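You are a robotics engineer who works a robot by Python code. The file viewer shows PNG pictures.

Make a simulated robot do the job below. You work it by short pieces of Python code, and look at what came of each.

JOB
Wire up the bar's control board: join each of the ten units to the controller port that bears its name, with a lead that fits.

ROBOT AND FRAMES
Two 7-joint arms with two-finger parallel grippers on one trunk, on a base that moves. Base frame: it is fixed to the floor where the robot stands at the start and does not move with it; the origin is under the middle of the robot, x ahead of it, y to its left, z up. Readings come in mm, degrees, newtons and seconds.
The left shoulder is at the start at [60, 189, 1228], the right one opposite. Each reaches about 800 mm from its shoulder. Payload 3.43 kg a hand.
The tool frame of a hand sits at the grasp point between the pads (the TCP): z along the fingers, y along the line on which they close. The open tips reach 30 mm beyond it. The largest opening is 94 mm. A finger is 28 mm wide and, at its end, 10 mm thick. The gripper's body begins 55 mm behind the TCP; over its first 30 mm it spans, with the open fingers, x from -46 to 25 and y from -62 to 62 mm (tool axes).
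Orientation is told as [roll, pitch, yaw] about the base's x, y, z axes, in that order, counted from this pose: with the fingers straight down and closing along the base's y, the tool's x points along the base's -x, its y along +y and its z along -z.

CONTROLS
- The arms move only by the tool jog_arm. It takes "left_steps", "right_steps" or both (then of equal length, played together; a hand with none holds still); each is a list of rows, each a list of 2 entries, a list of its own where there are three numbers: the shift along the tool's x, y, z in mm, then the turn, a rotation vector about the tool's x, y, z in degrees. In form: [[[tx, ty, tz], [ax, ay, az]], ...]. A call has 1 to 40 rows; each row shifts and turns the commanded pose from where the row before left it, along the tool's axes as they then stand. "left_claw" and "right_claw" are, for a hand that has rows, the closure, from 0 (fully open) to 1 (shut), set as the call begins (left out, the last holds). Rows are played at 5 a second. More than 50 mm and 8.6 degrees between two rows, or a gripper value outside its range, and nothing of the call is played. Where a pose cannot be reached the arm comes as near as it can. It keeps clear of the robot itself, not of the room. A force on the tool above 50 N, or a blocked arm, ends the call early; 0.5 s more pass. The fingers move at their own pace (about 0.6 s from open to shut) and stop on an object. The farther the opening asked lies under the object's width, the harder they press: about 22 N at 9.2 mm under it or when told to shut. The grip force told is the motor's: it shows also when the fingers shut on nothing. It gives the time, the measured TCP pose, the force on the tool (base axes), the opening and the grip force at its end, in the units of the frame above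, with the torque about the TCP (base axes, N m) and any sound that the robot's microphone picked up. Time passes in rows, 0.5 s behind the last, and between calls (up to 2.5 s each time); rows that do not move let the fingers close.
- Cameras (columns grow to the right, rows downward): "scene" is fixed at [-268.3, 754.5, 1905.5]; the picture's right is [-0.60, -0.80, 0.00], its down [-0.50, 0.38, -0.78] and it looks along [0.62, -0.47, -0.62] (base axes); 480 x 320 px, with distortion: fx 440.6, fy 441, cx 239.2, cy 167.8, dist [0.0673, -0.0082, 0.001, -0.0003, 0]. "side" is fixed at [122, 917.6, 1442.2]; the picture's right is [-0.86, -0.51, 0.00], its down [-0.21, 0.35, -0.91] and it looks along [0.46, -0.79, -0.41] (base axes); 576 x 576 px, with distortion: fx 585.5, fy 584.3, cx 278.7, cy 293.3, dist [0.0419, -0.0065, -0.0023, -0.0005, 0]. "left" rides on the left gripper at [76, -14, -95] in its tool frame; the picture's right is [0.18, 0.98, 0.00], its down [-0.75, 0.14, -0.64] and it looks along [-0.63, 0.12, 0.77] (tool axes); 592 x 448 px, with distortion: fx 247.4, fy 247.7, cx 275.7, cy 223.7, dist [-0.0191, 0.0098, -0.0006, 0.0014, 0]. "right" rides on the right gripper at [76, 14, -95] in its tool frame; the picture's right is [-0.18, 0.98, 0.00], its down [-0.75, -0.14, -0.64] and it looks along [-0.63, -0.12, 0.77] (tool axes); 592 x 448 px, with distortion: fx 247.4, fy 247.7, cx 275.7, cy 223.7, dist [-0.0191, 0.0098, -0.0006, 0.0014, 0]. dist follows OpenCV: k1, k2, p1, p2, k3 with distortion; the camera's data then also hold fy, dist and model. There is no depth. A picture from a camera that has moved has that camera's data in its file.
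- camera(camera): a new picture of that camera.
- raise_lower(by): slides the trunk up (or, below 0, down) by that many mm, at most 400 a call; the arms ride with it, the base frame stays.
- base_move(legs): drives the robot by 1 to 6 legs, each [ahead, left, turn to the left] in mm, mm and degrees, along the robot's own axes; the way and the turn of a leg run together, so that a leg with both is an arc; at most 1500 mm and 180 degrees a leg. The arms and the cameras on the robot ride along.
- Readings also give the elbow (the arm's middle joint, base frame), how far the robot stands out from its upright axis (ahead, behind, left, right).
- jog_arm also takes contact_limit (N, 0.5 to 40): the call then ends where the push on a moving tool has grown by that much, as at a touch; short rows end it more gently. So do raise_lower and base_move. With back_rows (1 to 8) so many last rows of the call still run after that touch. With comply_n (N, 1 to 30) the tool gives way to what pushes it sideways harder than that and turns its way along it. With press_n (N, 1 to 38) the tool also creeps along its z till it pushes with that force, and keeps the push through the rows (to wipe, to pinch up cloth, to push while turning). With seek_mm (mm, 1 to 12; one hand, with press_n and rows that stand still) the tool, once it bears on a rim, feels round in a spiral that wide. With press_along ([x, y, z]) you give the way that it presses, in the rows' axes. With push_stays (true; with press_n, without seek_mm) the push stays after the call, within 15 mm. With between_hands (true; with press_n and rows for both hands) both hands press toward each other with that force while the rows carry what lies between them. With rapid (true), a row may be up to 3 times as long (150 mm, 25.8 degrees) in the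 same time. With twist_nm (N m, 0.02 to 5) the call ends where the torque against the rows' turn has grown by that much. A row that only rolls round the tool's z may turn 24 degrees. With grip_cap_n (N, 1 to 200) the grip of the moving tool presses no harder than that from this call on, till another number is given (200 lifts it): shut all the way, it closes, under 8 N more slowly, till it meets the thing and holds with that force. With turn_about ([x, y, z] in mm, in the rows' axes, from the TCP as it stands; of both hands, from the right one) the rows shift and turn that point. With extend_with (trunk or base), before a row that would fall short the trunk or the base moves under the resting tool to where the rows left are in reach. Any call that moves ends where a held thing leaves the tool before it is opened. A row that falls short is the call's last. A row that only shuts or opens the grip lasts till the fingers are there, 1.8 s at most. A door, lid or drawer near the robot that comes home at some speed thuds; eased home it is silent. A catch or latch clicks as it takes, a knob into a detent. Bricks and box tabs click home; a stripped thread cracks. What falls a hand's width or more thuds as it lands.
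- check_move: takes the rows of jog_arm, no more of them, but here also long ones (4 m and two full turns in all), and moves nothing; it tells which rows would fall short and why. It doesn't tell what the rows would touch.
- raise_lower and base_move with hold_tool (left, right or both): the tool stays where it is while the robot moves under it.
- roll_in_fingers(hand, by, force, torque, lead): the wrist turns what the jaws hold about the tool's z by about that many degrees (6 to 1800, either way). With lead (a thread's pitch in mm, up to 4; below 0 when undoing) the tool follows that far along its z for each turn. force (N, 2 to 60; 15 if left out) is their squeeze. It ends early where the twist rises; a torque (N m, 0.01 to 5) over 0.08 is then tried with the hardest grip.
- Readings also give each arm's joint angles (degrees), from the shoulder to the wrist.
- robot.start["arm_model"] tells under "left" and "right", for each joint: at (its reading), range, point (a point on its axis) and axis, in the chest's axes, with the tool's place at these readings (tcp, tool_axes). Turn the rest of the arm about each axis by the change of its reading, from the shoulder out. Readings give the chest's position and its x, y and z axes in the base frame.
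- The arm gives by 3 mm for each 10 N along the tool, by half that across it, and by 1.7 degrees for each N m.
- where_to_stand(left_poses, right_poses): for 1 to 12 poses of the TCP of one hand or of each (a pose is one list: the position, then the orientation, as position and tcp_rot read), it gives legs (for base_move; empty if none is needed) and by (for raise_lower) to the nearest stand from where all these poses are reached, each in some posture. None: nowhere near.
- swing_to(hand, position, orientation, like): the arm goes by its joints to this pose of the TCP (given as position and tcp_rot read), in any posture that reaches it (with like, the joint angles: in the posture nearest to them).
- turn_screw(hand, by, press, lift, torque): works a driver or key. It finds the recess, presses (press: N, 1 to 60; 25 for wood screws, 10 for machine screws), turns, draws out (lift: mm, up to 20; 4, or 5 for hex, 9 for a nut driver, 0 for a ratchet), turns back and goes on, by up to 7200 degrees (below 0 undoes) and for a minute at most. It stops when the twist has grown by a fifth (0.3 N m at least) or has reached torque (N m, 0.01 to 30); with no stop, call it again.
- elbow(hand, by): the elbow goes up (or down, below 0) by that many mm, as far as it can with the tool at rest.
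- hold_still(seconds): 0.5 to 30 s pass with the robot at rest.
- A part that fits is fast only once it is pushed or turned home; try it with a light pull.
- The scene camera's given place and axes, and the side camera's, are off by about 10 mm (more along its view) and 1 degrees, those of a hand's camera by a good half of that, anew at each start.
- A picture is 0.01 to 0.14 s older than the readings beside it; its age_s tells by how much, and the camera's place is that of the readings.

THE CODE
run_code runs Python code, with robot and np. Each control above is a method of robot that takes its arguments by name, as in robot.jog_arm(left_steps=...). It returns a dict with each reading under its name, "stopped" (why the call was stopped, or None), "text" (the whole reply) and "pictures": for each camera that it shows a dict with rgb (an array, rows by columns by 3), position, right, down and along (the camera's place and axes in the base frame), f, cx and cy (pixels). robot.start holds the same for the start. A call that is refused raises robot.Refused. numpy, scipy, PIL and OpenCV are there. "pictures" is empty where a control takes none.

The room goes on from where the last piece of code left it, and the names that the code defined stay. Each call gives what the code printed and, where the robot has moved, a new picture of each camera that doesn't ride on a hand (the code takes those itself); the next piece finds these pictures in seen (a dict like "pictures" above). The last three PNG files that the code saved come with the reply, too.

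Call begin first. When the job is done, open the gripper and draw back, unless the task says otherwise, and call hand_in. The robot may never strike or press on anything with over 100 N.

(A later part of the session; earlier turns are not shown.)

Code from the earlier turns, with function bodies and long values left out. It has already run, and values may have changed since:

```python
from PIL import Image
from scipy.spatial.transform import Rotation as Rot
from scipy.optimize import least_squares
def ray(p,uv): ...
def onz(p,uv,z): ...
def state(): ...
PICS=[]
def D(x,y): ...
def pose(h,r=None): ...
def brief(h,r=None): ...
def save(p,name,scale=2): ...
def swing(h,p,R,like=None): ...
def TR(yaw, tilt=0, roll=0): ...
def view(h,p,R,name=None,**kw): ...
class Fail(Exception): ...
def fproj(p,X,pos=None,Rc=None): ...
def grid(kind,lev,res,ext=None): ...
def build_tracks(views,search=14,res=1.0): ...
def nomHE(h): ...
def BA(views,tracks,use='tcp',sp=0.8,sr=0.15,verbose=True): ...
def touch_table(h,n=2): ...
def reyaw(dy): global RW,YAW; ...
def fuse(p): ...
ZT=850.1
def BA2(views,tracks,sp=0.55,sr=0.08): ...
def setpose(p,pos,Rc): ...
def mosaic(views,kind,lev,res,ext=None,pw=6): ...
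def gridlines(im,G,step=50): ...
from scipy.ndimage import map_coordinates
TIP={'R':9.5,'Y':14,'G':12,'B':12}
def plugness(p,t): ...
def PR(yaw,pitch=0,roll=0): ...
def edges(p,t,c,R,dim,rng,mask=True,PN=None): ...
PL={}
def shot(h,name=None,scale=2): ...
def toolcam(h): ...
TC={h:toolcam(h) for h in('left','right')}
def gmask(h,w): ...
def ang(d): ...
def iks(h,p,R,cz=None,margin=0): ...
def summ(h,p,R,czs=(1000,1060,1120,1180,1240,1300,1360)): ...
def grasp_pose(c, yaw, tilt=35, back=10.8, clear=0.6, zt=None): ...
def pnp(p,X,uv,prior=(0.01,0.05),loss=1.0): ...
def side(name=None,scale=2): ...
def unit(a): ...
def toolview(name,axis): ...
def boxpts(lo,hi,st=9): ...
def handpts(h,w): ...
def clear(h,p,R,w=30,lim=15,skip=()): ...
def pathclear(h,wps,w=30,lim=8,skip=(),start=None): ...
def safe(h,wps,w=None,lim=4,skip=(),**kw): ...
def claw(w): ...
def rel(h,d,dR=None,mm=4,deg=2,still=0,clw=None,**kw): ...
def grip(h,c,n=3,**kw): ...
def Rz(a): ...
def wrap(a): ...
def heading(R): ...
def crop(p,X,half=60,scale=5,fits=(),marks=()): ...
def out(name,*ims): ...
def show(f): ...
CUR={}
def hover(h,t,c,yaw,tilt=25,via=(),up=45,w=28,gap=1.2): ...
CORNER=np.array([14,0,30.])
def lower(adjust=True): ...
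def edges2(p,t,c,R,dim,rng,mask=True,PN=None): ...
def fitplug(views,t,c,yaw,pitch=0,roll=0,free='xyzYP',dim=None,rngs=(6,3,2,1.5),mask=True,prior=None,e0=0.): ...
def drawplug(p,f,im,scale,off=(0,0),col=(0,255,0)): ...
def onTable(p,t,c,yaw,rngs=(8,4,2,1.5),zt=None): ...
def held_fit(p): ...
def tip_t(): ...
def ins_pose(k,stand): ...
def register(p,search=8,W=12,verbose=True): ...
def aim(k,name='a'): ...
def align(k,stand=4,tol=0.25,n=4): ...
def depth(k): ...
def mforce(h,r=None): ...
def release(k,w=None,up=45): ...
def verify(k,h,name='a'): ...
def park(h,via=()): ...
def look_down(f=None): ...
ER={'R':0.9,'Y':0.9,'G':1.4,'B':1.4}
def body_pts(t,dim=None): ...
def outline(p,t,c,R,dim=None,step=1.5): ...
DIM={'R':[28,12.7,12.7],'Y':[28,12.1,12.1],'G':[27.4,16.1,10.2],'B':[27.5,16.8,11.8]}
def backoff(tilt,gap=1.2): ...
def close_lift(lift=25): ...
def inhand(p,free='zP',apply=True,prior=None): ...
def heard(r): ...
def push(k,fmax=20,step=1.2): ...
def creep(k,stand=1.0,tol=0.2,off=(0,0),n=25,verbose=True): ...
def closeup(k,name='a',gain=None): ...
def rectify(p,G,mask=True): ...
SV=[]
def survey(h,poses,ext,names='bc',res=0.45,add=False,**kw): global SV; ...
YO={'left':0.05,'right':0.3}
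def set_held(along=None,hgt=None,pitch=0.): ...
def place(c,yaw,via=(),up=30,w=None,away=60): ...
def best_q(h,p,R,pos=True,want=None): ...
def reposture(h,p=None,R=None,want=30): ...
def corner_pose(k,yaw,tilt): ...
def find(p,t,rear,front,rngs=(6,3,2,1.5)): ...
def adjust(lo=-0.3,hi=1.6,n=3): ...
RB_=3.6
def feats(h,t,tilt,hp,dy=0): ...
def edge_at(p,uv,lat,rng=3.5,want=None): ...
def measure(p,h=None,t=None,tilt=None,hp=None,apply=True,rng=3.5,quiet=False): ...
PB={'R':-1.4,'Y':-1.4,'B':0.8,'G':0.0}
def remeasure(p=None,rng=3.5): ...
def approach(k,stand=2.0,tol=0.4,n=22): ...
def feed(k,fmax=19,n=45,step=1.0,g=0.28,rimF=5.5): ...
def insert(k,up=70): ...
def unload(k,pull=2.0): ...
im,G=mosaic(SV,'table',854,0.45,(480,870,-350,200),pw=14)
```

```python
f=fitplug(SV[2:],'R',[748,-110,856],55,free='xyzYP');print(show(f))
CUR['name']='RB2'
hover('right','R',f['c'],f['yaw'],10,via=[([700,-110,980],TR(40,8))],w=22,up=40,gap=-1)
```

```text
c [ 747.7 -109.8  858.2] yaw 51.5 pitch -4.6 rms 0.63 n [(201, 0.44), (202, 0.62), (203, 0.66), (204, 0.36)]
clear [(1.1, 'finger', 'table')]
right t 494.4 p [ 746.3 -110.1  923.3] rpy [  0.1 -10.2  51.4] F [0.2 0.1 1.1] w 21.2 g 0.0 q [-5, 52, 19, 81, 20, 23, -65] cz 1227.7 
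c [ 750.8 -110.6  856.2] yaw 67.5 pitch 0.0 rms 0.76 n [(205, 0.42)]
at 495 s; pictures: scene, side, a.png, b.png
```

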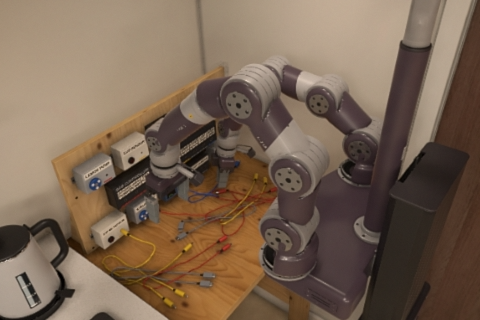

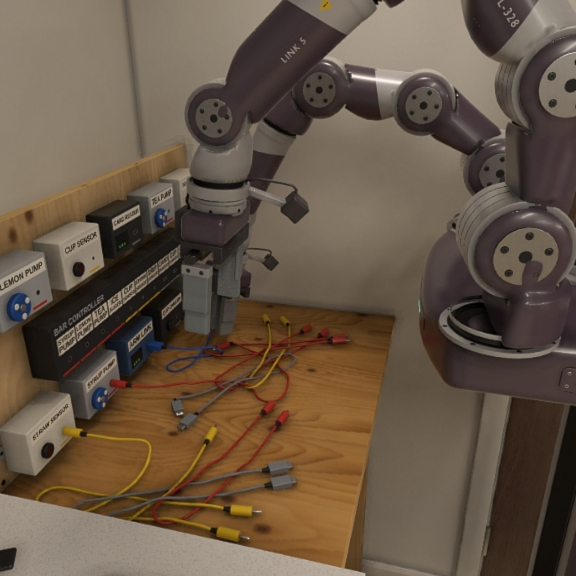

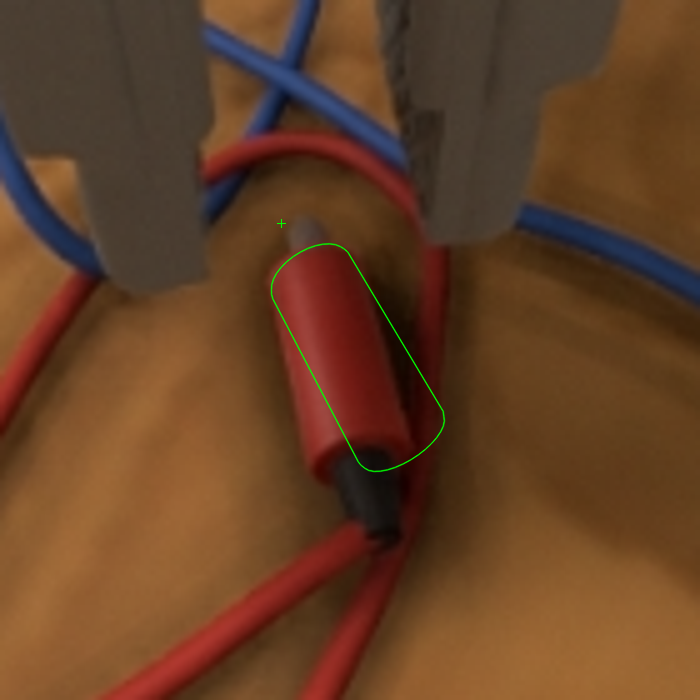

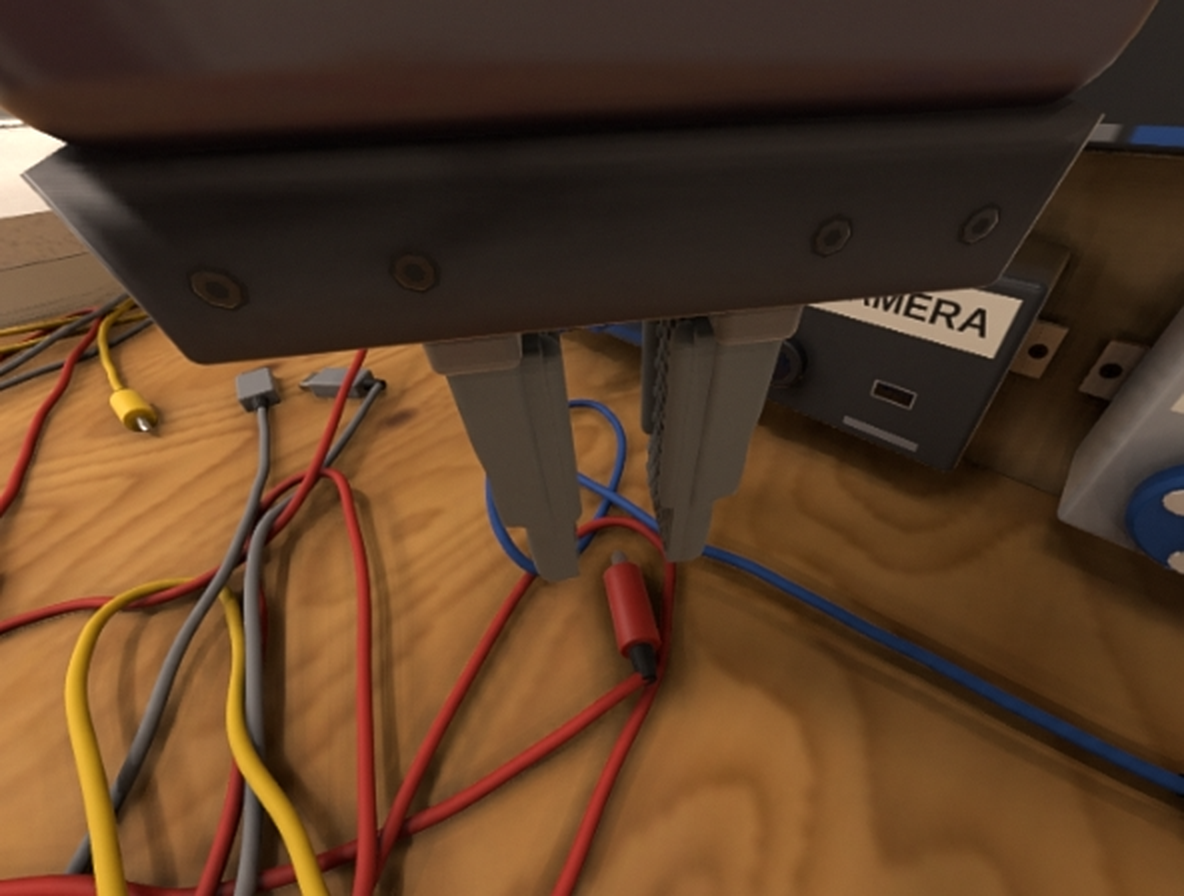

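```python
p=CUR['pic'];a=onz(p,D(638,647),857);b=onz(p,D(621,572),856);print(a,b,np.degrees(np.arctan2(*(b-a)[[1,0]])))
c=(a+b)/2;yaw=np.degrees(np.arctan2(*(b-a)[[1,0]]));R=TR(yaw,2)
P=np.array([c[0],c[1],ZT+30.5])+R@[0,0,0]
rel('right',P+[0,0,18]-p['tp'],R@p['tR'].T,mm=8,deg=3);state();p=shot('right');i0=crop(p,c,50,7,marks=[p['tp']+p['tR']@[x,y,47] for x in(-14,14) for y in(-20.6,-10.6,10.6,20.6)])
d=P-p['tp'];rel('right',[d[0],d[1],0]);r=rel('right',[0,0,d[2]+7],mm=2,contact_limit=3)
if not r['stopped']: r=rel('right',[0,0,-8],mm=0.6,contact_limit=2.2)
brief('right');state();p=shot('right');print('tip height',p['tp'][2]-30.4-ZT);out('a',i0,crop(p,c,50,7))
```

```text
[ 739.64 -120.7   857.  ] [756.79 -97.95 856.  ] 52.97958933622883
right t 501.0 p [ 748.5 -109.7  884.1] rpy [-0.1 -1.9 52.8] F [ 0.2  0.6 -1. ] w 21.2 g 0.1 q [-7, 62, 15, 73, 3, 28, -49] cz 1228.9 STOP: stopped in row 9 (right hand): the force on the tool changed by as much as was asked; the commanded pose now lies on the row's line, as far along as the tool got
tip height 2.77944875812409
at 502 s; pictures: scene, side, a.png
```

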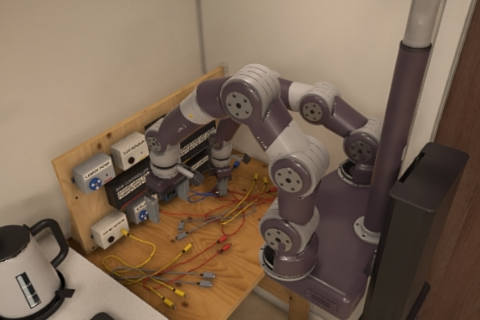

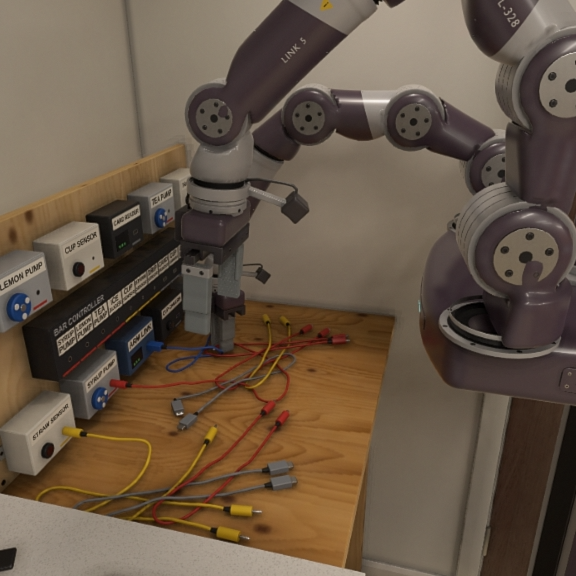

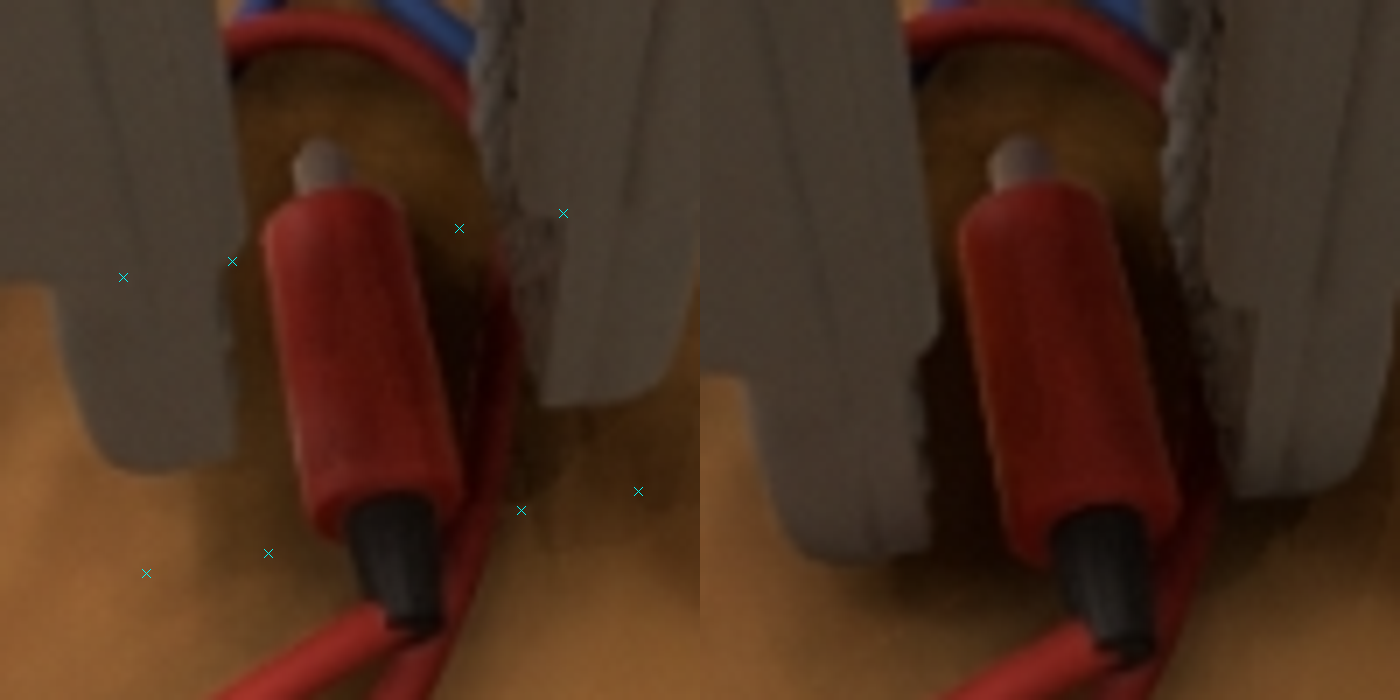

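```python
rel('right',[0,0,0.9]);grip('right',1,6);brief('right');rel('right',[0,0,25],mm=3,contact_limit=4);state();p=shot('right','b');brief('right')
CUR.update(h='right',t='R',tilt=2);set_held(14,2.6);out('a',crop(p,held_fit(p)['c'],60,6,[held_fit(p)]))
```

```text
right t 505.7 p [ 748.8 -109.9  885.3] rpy [-0.1 -1.9 52.8] F [-0.3  0.4  0.3] w 11.7 g 21.8 q [-7, 62, 15, 73, 3, 29, -48] cz 1228.9 
right t 508.3 p [ 748.2 -111.5  909.1] rpy [-0.1 -1.9 52.8] F [ 0.5  0.2 -0.6] w 11.7 g 22.1 q [-7, 58, 15, 76, 3, 30, -48] cz 1228.9
at 508 s; pictures: scene, side, b.png, a.png
```

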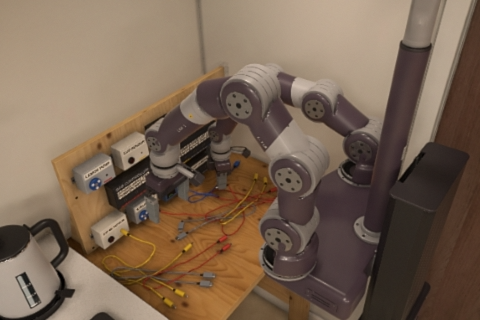

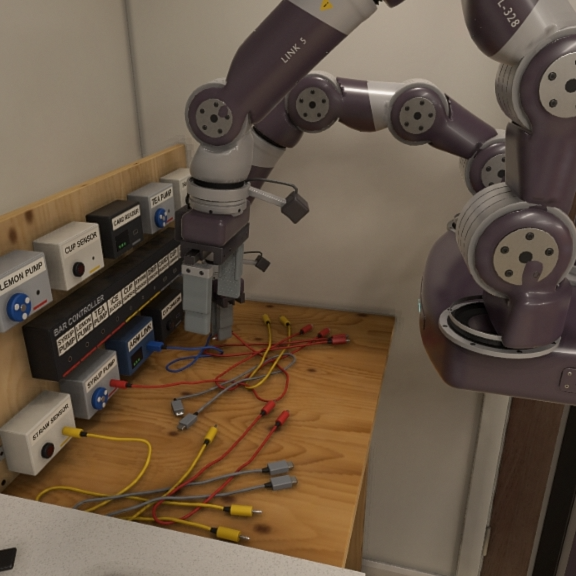

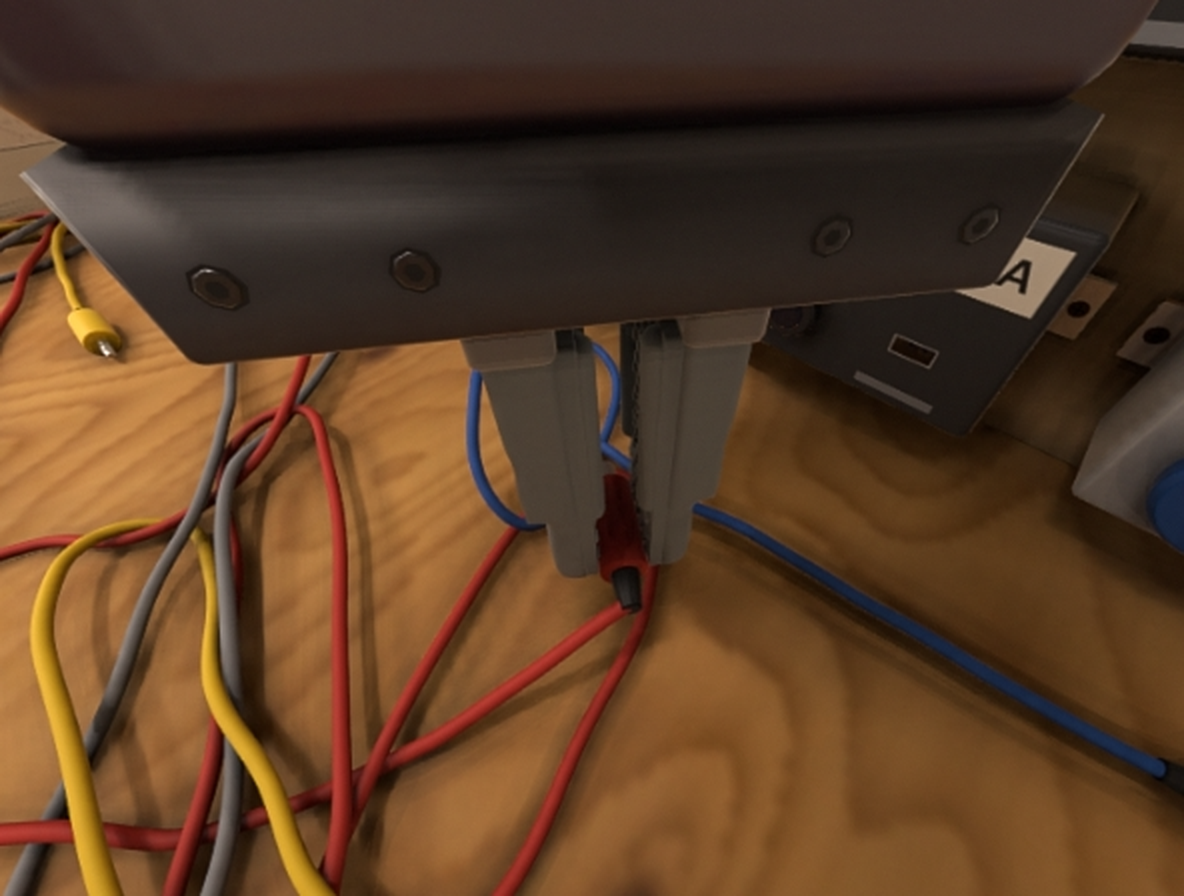

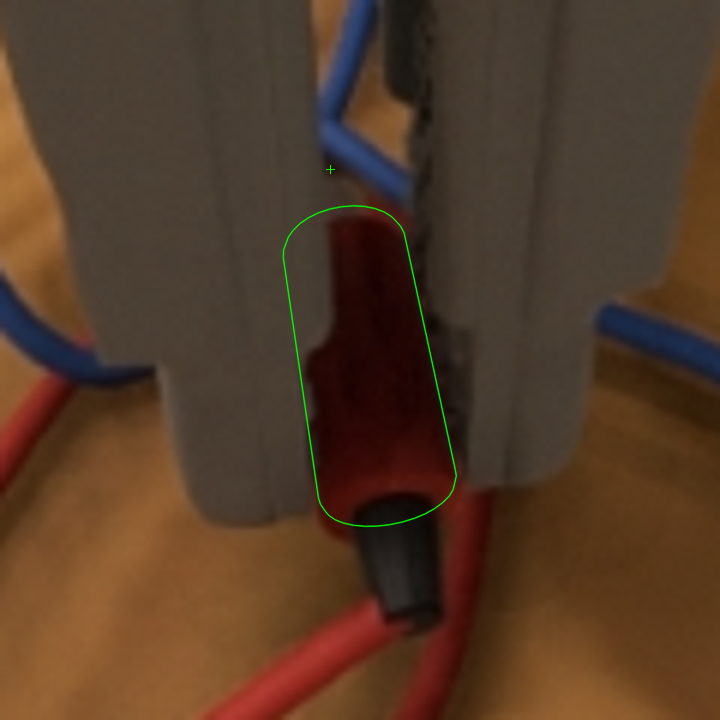

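```python
p=place([552,-70],65,via=[([720,-95,930],TR(55,2)),([620,-75,935],TR(62,2))],up=40)
f=onTable(p,'R',[552,-70],65);print(show(f));PL['RB2']=f;save(p,'c')
f=fitplug(SV[:2]+SV[-2:],'G',[718,138,855],80,free='xyY');print(show(f));CUR['name']='GB2'
gp,gR=grasp_pose(f['c'],f['yaw'],25,12.8);print(summ('right',gp,gR))
hover('right','G',f['c'],f['yaw'],25,via=[([600,-40,1000],TR(70,10)),([700,90,990],TR(f['yaw'],24))],w=28,up=45)
```

```text
right t 520.6 p [553.9 -69.1 885. ] rpy [ 0. -2. 65.] F [0.2 0.8 0.7] w 11.7 g 22.4 q [-20, 26, 55, 94, 26, 3, -72] cz 1228.0 STOP: stopped in row 9 (right hand): the force on the tool changed by as much as was asked; the commanded pose now lies on the row's line, as far along as the tool got
no fit
c [717.2 135.4 855. ] yaw 74.9 pitch 0.0 rms 0.69 n [(199, 0.81), (200, 0.89), (203, 0.68), (204, 0.3)]
 | 1000: q6 37..51 q5 26 q7 -64 | 1060: q6 30..51 q5 28 q7 -68 | 1120: q6 24..46 q5 33 q7 -73 | 1180: q6 22..40 q5 38 q7 -79 | 1240: q6 20..36 q5 42 q7 -84 | 1300: q6 19..32 q5 47 q7 -89 | 1360: q6 20..30 q5 48 q7 -90
clear [(1.1, 'finger', 'table')]
right t 528.4 p [713.  125.1 930.2] rpy [  0.2 -25.2  74.8] F [-0.3 -0.8 -0.8] w 27.9 g 0.1 q [-27, 47, 37, 60, 47, 26, -89] cz 1228.0 
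c [719.7 141.3 855.2] yaw 81.1 pitch 0.0 rms 0.54 n [(210, 0.61)]
at 529 s; pictures: scene, side, c.png, a.png, b.png
```

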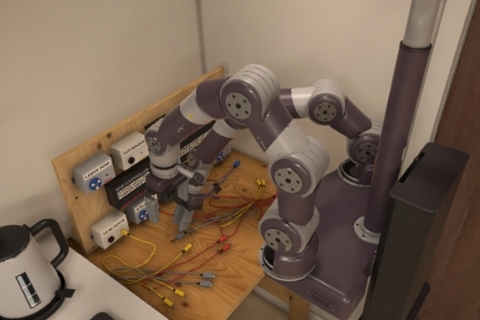

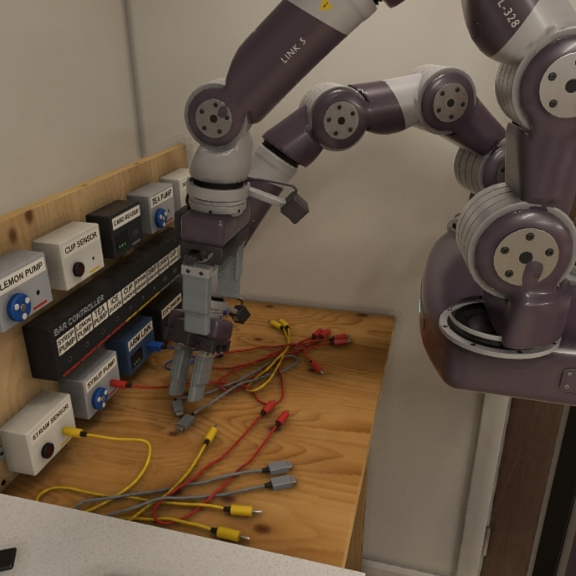

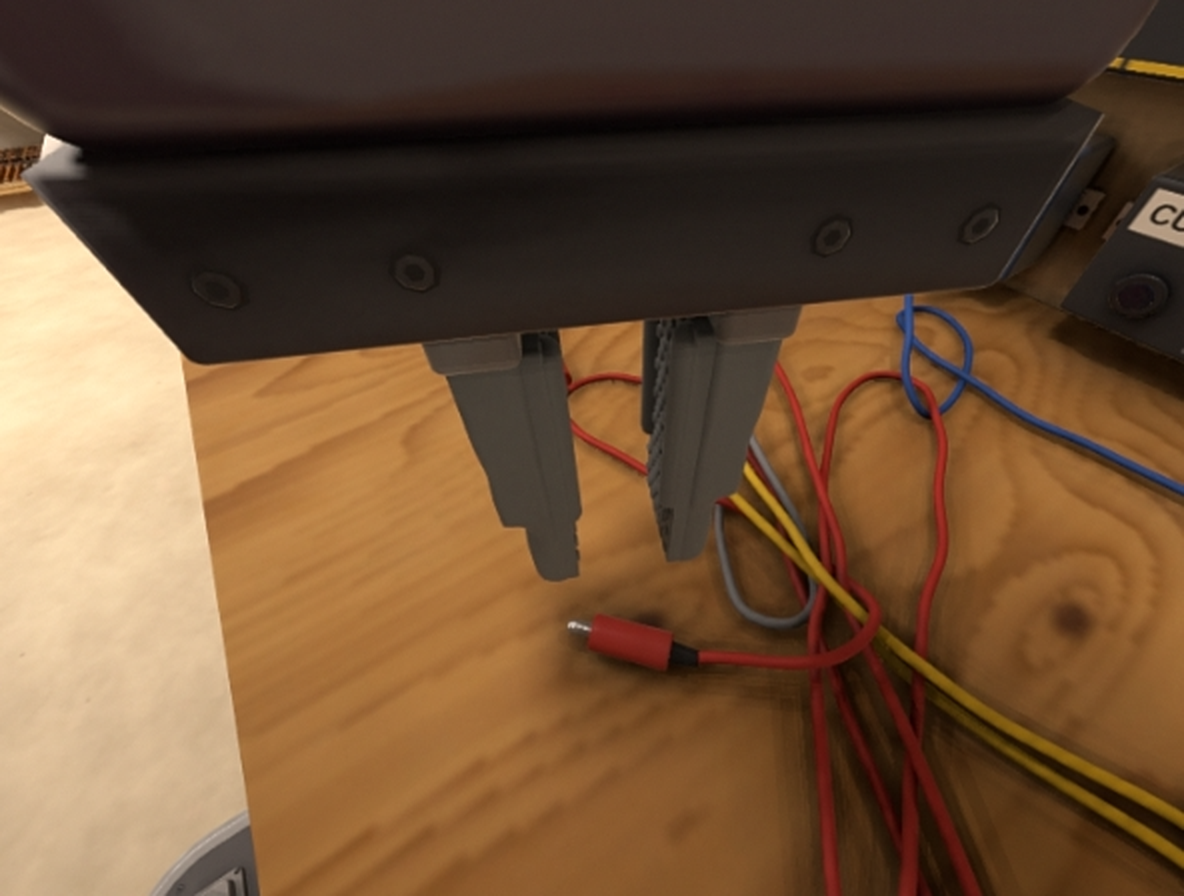

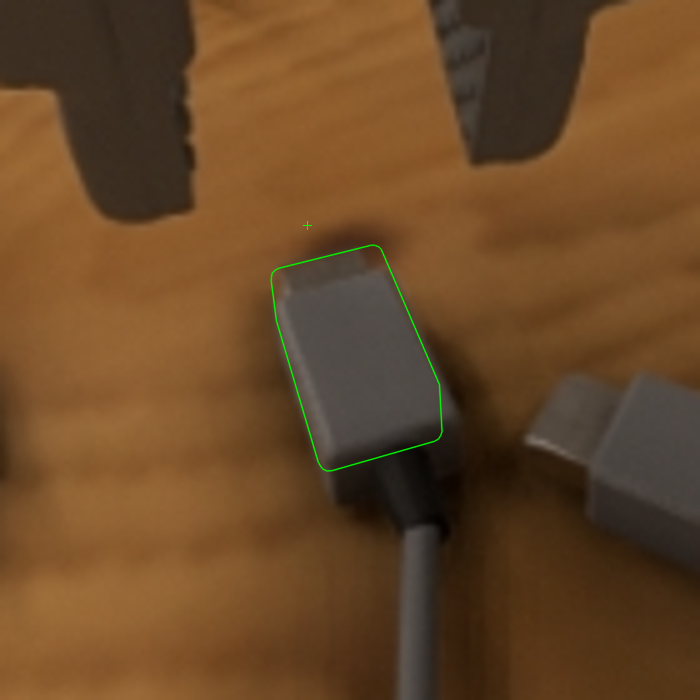

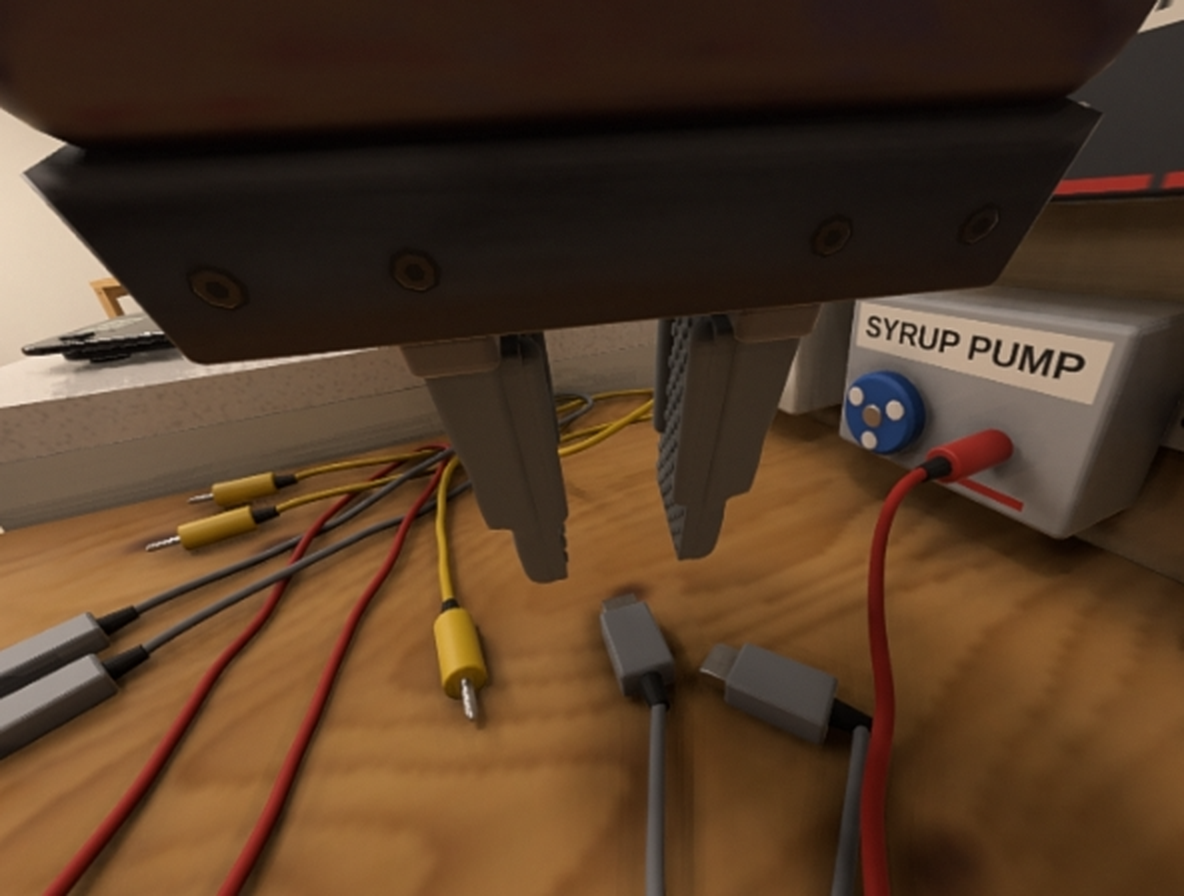

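```python
PL['RB2']=find(PICS[209],'R',(670,650),(592,633))
p=CUR['pic']
def boot_along(p,f):
    R=PR(f['yaw'],f['pitch'],f['roll']);L=f['dim'][0];X=f['c']+R@[-L/2,0,RB_];uv=fproj(p,X);lat=unit(fproj(p,X+R[:,1])-uv)
    n=np.array([-lat[1],lat[0]]);n*=np.sign(n[1]);k=(fproj(p,X+R[:,0])-uv)@n
    e,g,n=edge_at(p,uv,lat,3,'brighter');return ((e-uv)@n)/k,g
def onTable(p,t,c,yaw,rngs=(8,4,2,1.5),zt=None):
    if t=='G': rngs=(2,2,1.5)
    f=fitplug([p],t,[c[0],c[1],(ZT if zt is None else zt)+DIM[t][2]/2],yaw,free='xyY',rngs=rngs,prior=[0.3,0.3,0.05] if t=='G' else None)
    return f
def findG(p,t,corners):  # top face corners: rear-left, rear-right, front-right, front-left
    X=np.array([onz(p,D(*q),ZT+DIM[t][2]-0.3) for q in corners]);c=X.mean(0);d=X[2]+X[3]-X[0]-X[1];y=np.degrees(np.arctan2(d[1],d[0]))
    f=onTable(p,t,c,y);print('guess',c.round(1),round(y,1),np.linalg.norm(d)/2,show(f));return f
g2=findG(p,'G',[(622,682),(672,668),(642,600),(601,611)]);g1=findG(p,'G',[(827,718),(838,678),(748,643),(727,678)])
print(boot_along(p,g2))
def trace(p,pts,others,t,zs=np.arange(850,1150,1.)):
    for q in pts:
        o,d=ray(p,D(*q));X=o+d*((zs-o[2])/d[2])[:,None];ok=((zs-o[2])/d[2])>60;sc=np.zeros(len(zs))
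        for w in others:
            uv=np.nan_to_num(fproj(w,X),nan=-9).clip(-9,700);sc+=np.maximum(map_coordinates(plugness(w,t),[uv[:,1],uv[:,0]],order=1),0)
        sc=np.convolve(sc*ok,np.ones(3)/3,'same');print(q,X[np.argmax(sc)].round(0),round(sc.max(),1))
trace(p,[(900,490),(880,560),(878,650),(882,720),(872,820)],[PICS[i] for i in(199,200,203,201,202)],'R',np.arange(850,910,.5))
for f in(g1,g2):
    gp,gR=grasp_pose(f['c'],f['yaw'],25,12.8);print(summ('right',gp,gR),clear('right',gp,gR,22));print((gp+np.array([[x,y,z] for x,z in((14,30),(14,5),(-14,30)) for y in(-21,-11,11,21)])@gR.T).round(0))
out('a',crop(p,g2['c']+[15,-8,0],70,7,[g1,g2]))
```

```text
guess [549.  -80.4 856.2] 133 c [548.9 -80.2 856.2] yaw 129.2 pitch 0.0 rms 0.54 n [(209, 0.95)]
guess [718.3 135.2 860. ] 81.2 29.54173984957835 c [719.  136.2 855.2] yaw 83.7 pitch 0.0 rms 0.50 n [(210, 0.6)]
guess [749.5 101.9 860. ] 124.5 26.61410021752504 c [748.8 102.3 855.2] yaw 123.7 pitch 0.0 rms 0.35 n [(210, 0.82)]
(np.float64(0.2766150584611797), np.float32(27.082615))
(900, 490) [806. 118. 896.] 3.0
(880, 560) [795. 112. 876.] 1.4
(878, 650) [782.  98. 858.] 1.4
(882, 720) [755.  76. 871.] 1.0
(872, 820) [740.  63. 865.] 1.0
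 | 1000: - | 1060: - | 1120: - | 1180: - | 1240: - | 1300: - | 1360: - [(0.7, 'finger', 'table'), (11.6, 'wrist', 'ctrl'), (14.5, 'camera', 'plugb2')]
[[773. 103. 851.]
 [765.  98. 851.]
 [747.  86. 851.]
 [738.  80. 851.]
 [779.  94. 873.]
 [771.  89. 873.]
 [753.  77. 873.]
 [744.  71. 873.]
 [759. 124. 863.]
 [751. 119. 863.]
 [733. 107. 863.]
 [724. 101. 863.]]
 | 1000: q6 43..50 q5 29 q7 -76 | 1060: q6 36..50 q5 31 q7 -78 | 1120: q6 31..50 q5 33 q7 -81 | 1180: q6 27..45 q5 37 q7 -86 | 1240: q6 25..41 q5 42 q7 -92 | 1300: q6 25..37 q5 43 q7 -94 | 1360: q6 26..36 q5 44 q7 -95 [(0.7, 'finger', 'table')]
[[738. 121. 851.]
 [728. 122. 851.]
 [707. 125. 851.]
 [697. 126. 851.]
 [737. 111. 873.]
 [727. 112. 873.]
 [705. 114. 873.]
 [696. 115. 873.]
 [741. 146. 863.]
 [731. 148. 863.]
 [709. 150. 863.]
 [699. 151. 863.]]
at 529 s; pictures: a.png
```

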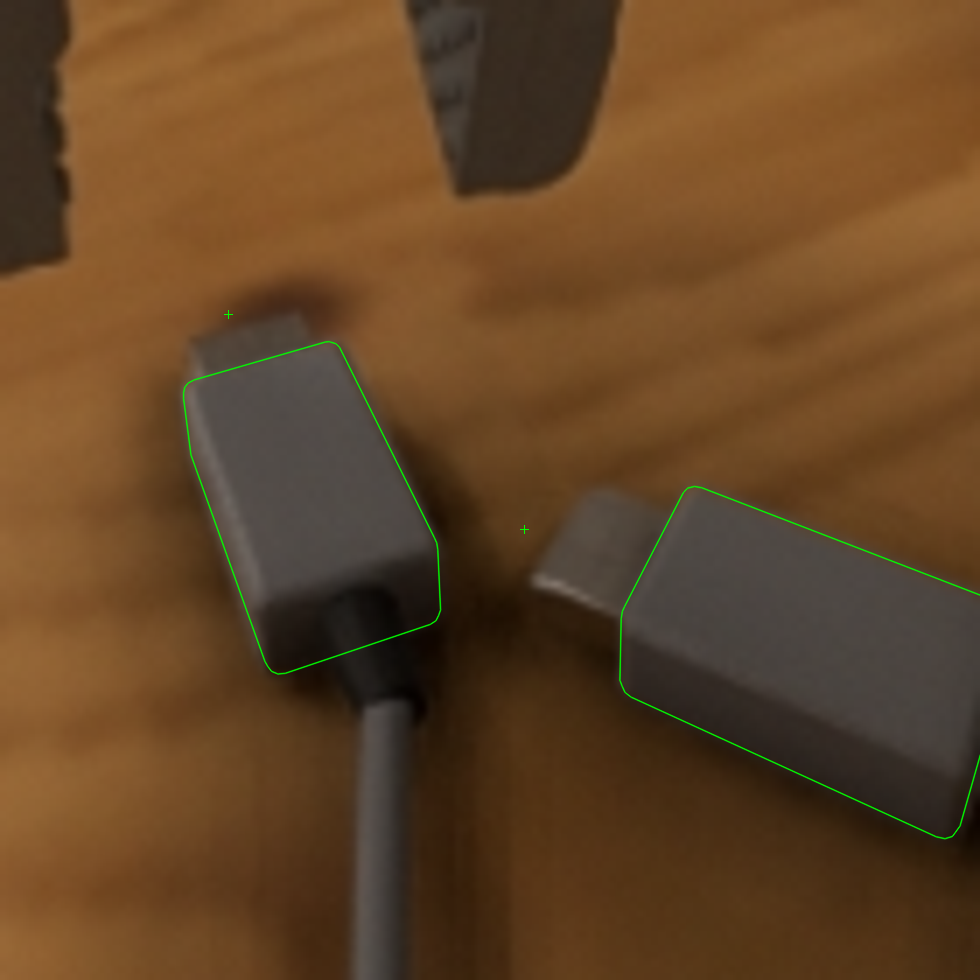

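```python
TIP['G']=8.3;DIM['G']=[27.6,16.1,10.0]
CUR['f']=g2;CUR['gap']=-4;grip('right',claw(22),4);e=lower();CUR['gap']=1.2
Q=Rz(heading(pose('right')[1]));rel('right',[0,0,0.8]);rel('right',Q@[e[0]-13.2,e[1],0],mm=1,contact_limit=3);r=rel('right',[0,0,-4],mm=0.6,contact_limit=2.5);state();e=look_down();print(boot_along(CUR['pic'],CUR['f']))
```

```text
16 up c [718.4 137.7 855.1] yaw 85.8 pitch 0.0 rms 0.57 n [(211, 0.49)]
right t 537.0 p [719.2 129.9 882.8] rpy [  0.  -24.9  83.9] F [0.  0.  0.8] w 21.8 g 0.0 q [-27, 59, 34, 51, 45, 30, -96] cz 1228.3 STOP: stopped in row 11 (right hand): the force on the tool changed by as much as was asked; the commanded pose now lies on the row's line, as far along as the tool got
corner z -0.5
c [718.7 136.7 855.3] yaw 85.7 pitch 0.0 rms 0.37 n [(212, 0.41)]
plug middle from corner: along 7.4 (want 7.6) side 1.3 up 5.7 yaw diff 1.7
corner z -0.6
c [718.3 136.4 855.2] yaw 82.1 pitch 0.0 rms 0.19 n [(213, 0.28)]
plug middle from corner: along 13.9 (want 12.8) side -0.2 up 5.7 yaw diff -1.9
(np.float64(-0.43714095258730823), np.float32(27.09532))
at 541 s; pictures: scene, side, a.png
```

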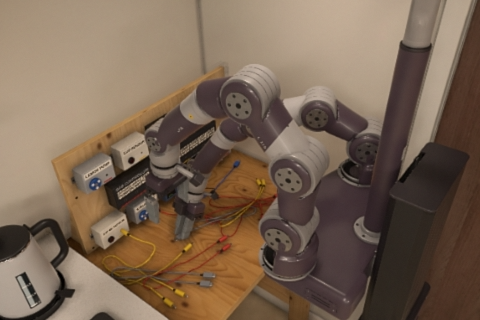

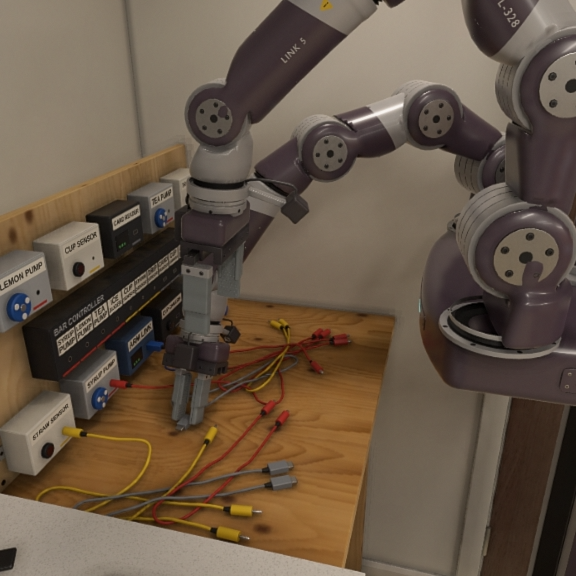

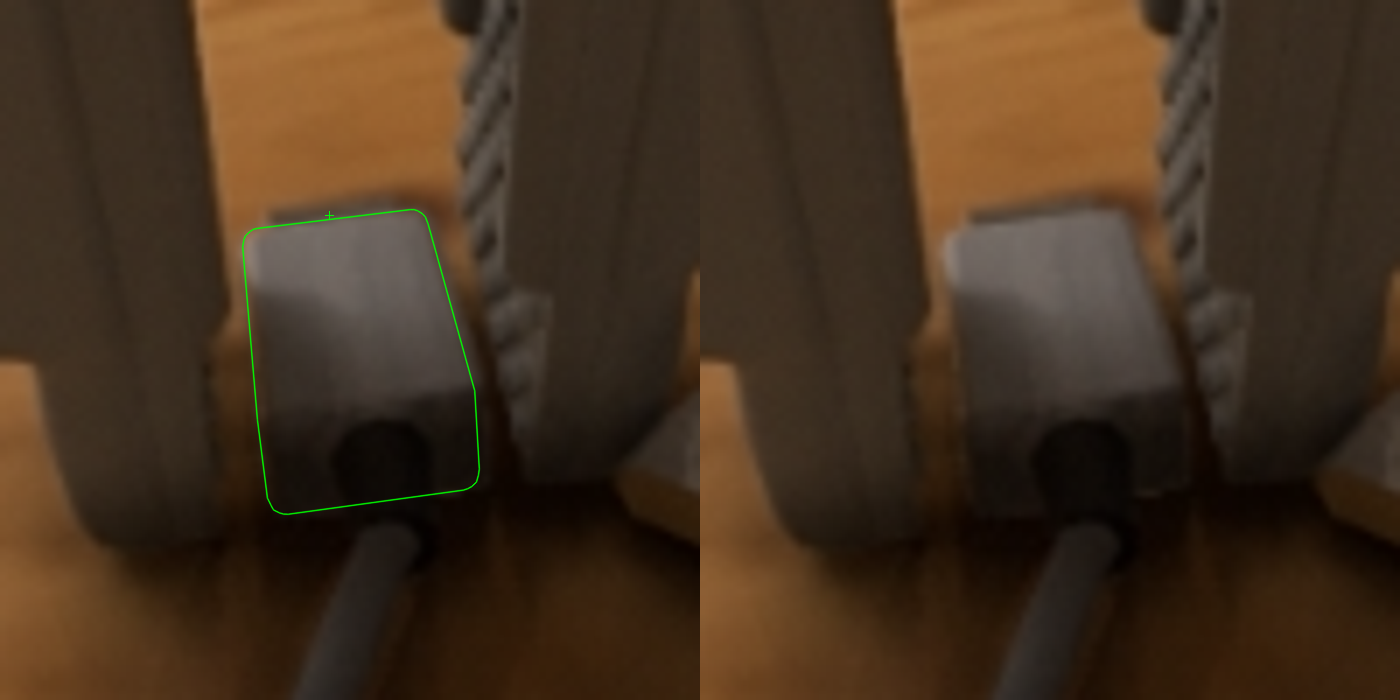

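```python
CUR['e'][0]=13.7;close_lift(25);measure(CUR['ref'],apply=False)
ip,iR=ins_pose('b3',22)
safe('right',[([705,90,950],TR(75,25)),([700,-10,965],TR(40,25)),([740,-120,950],TR(3,25)),(ip,iR)],contact_limit=4)
state();e=aim('b3','c');save(CUR['pic'],'b');measure(CUR['pic'],apply=False)
```

```text
right t 542.9 p [717.1 121.9 882.9] rpy [ -0.2 -25.   84. ] F [-0.2 -0.4  0.8] w 15.9 g 22.1 q [-26, 57, 36, 51, 46, 30, -98] cz 1228.4 
right t 545.7 p [717.4 122.9 908.9] rpy [ -0.2 -25.   84. ] F [-0.3  1.1  0.2] w 15.9 g 22.4 q [-26, 53, 36, 54, 45, 30, -96] cz 1228.4 
measure: h 6.79 pitch 4.8 (was 5.70 0.0) contrast 74 15  tip dz 2.97
right t 560.0 p [ 798.8 -143.3  924.8] rpy [  0.2 -24.9  -0.3] F [ 0.7  0.1 -0.9] w 16.0 g 22.4 q [-4, 54, 15, 86, 80, -2, -76] cz 1227.9 
register n 26 med 0.10 dtcp [ 0.69 -0.33  0.83] drot [-0.06 -0.03  0.08]
socket - tip [22.05  0.6  -1.31] axis yaw -0.1 pitch -0.1
measure: h 5.49 pitch -0.1 (was 5.70 0.0) contrast 31 19  tip dz -0.24
at 560 s; pictures: scene, side, a.png, c.png, b.png
```

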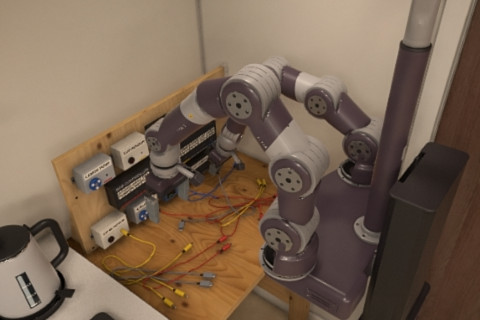

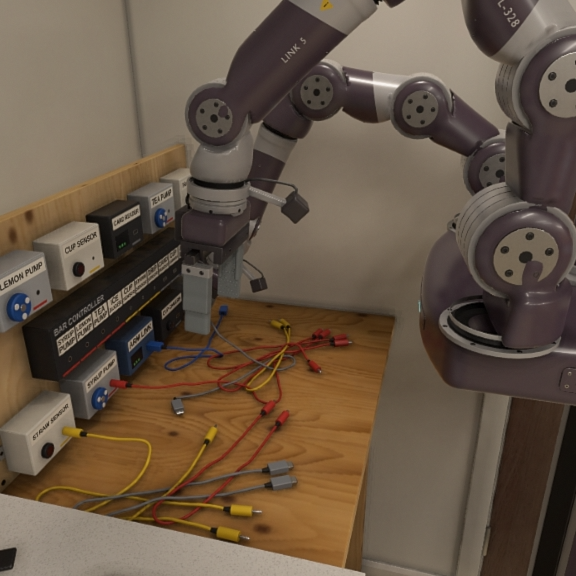

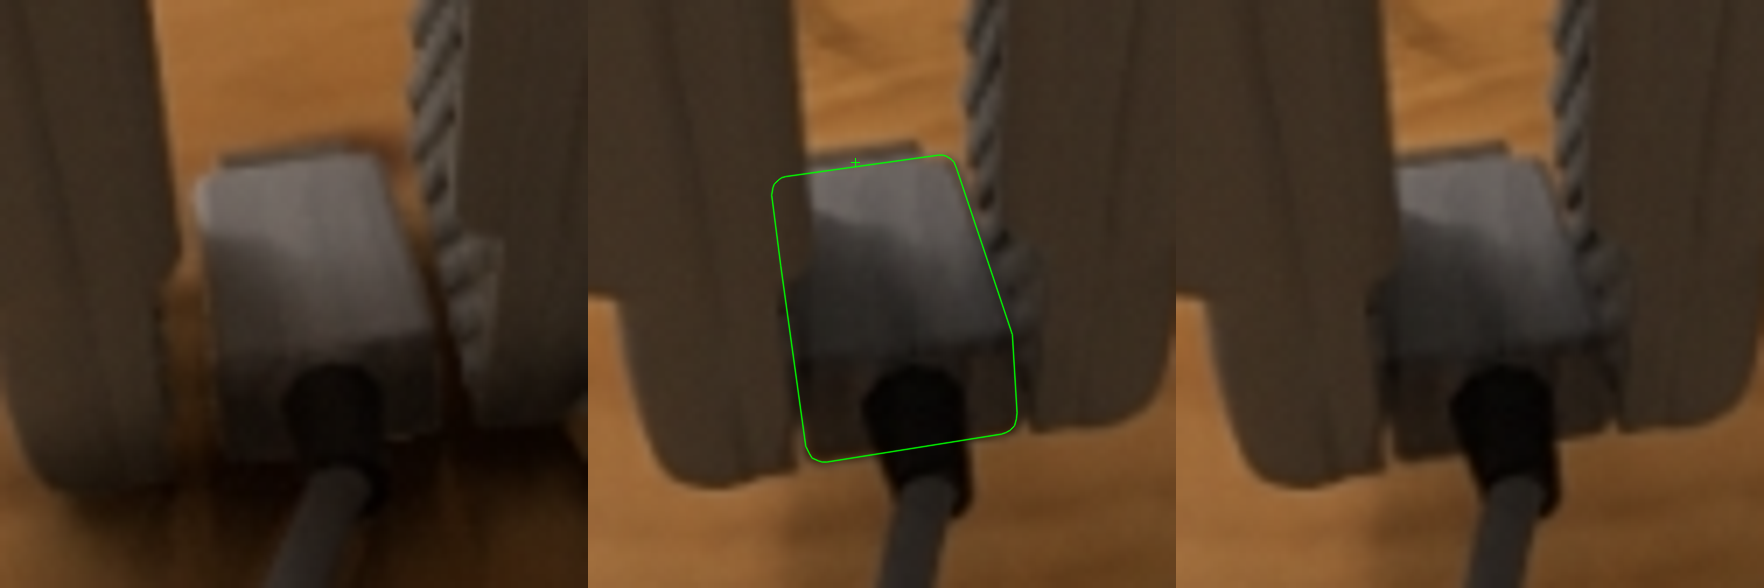

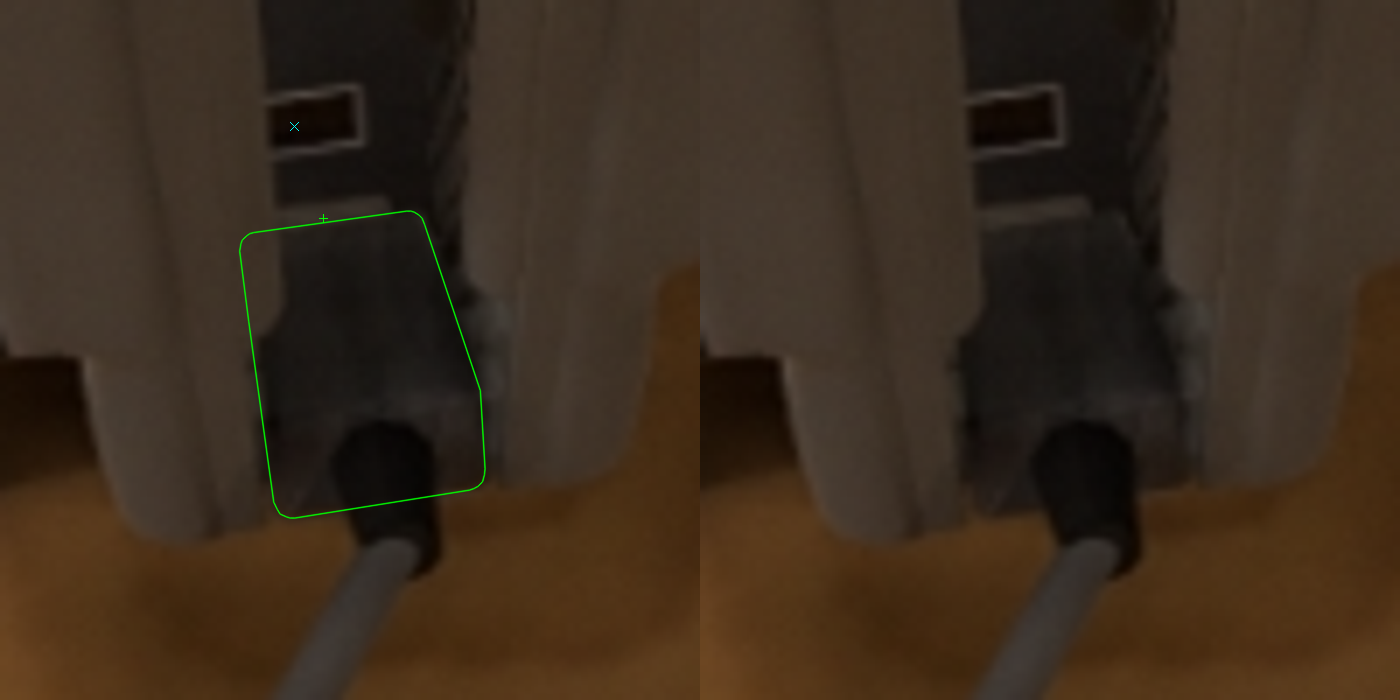

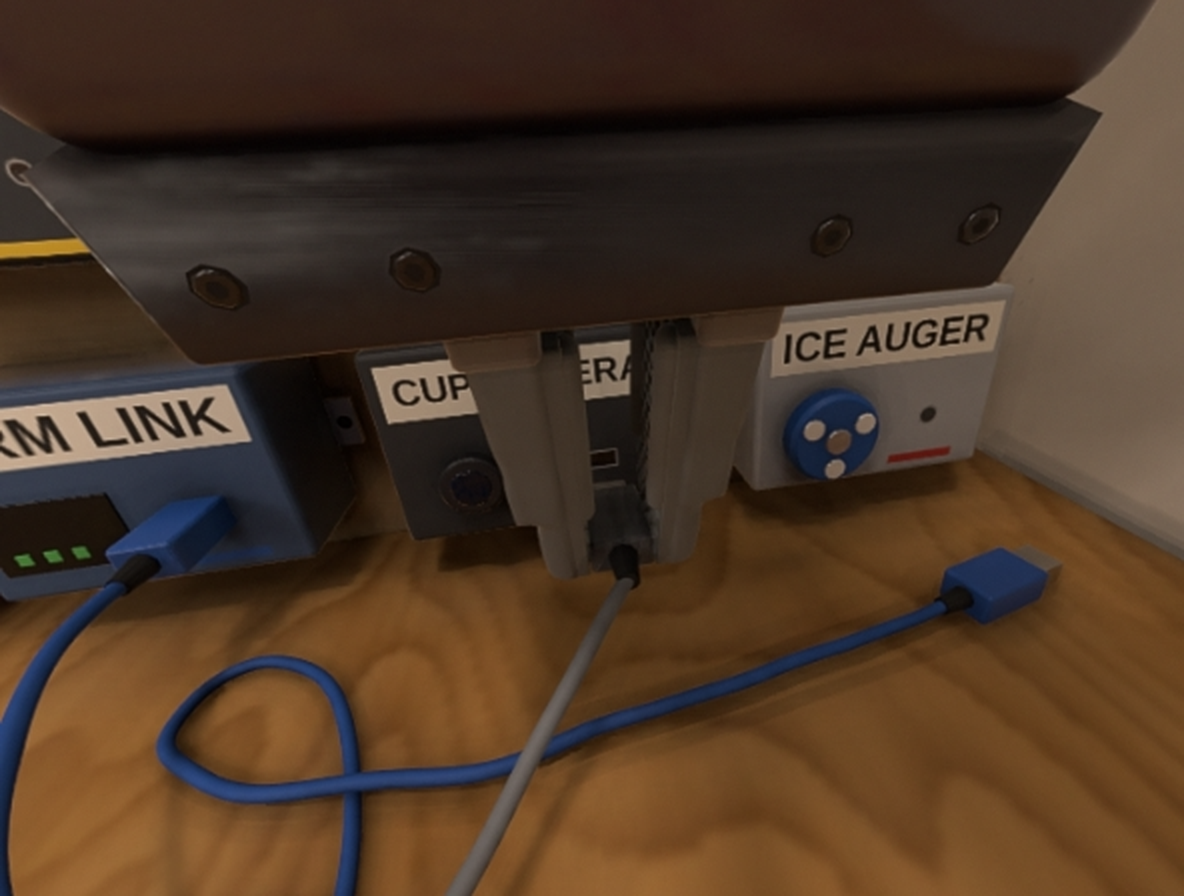

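```python
set_held(13.7,5.6,0)
rel('right',[-25,0,12],mm=6,contact_limit=4)
reposture('right',want=20)
safe('right',[ins_pose('b3',20)],contact_limit=4);state()
print(insert('b3'))
```

```text
like [-4. 23. 80. 36. -6. 16.  9.]
Traceback (most recent call last):
  File "code70", line 4, in <module>
    reposture('right',want=20)
    ~~~~~~~~~^^^^^^^^^^^^^^^^^
  File "code56", line 9, in reposture
    q=best_q(h,p,R,want=want);print('like',q.round(0));return swing(h,p,R,q)
                                                              ~~~~~^^^^^^^^^
  File "code10", line 42, in swing
    r=upd(robot.swing_to(hand=h,position=(RW@np.array(p,float)).tolist(),orientation=R2rpy(RW@R).tolist(),**kw));brief(h);extra(r);return r
          ~~~~~~~~~~~~~~^^^^^^^^^^^^^^^^^^^^^^^^^^^^^^^^^^^^^^^^^^^^^^^^^^^^^^^^^^^^^^^^^^^^^^^^^^^^^^^^^^^^^^^
Refused: it found no way there; nothing moved
at 562 s; pictures: scene, side
```

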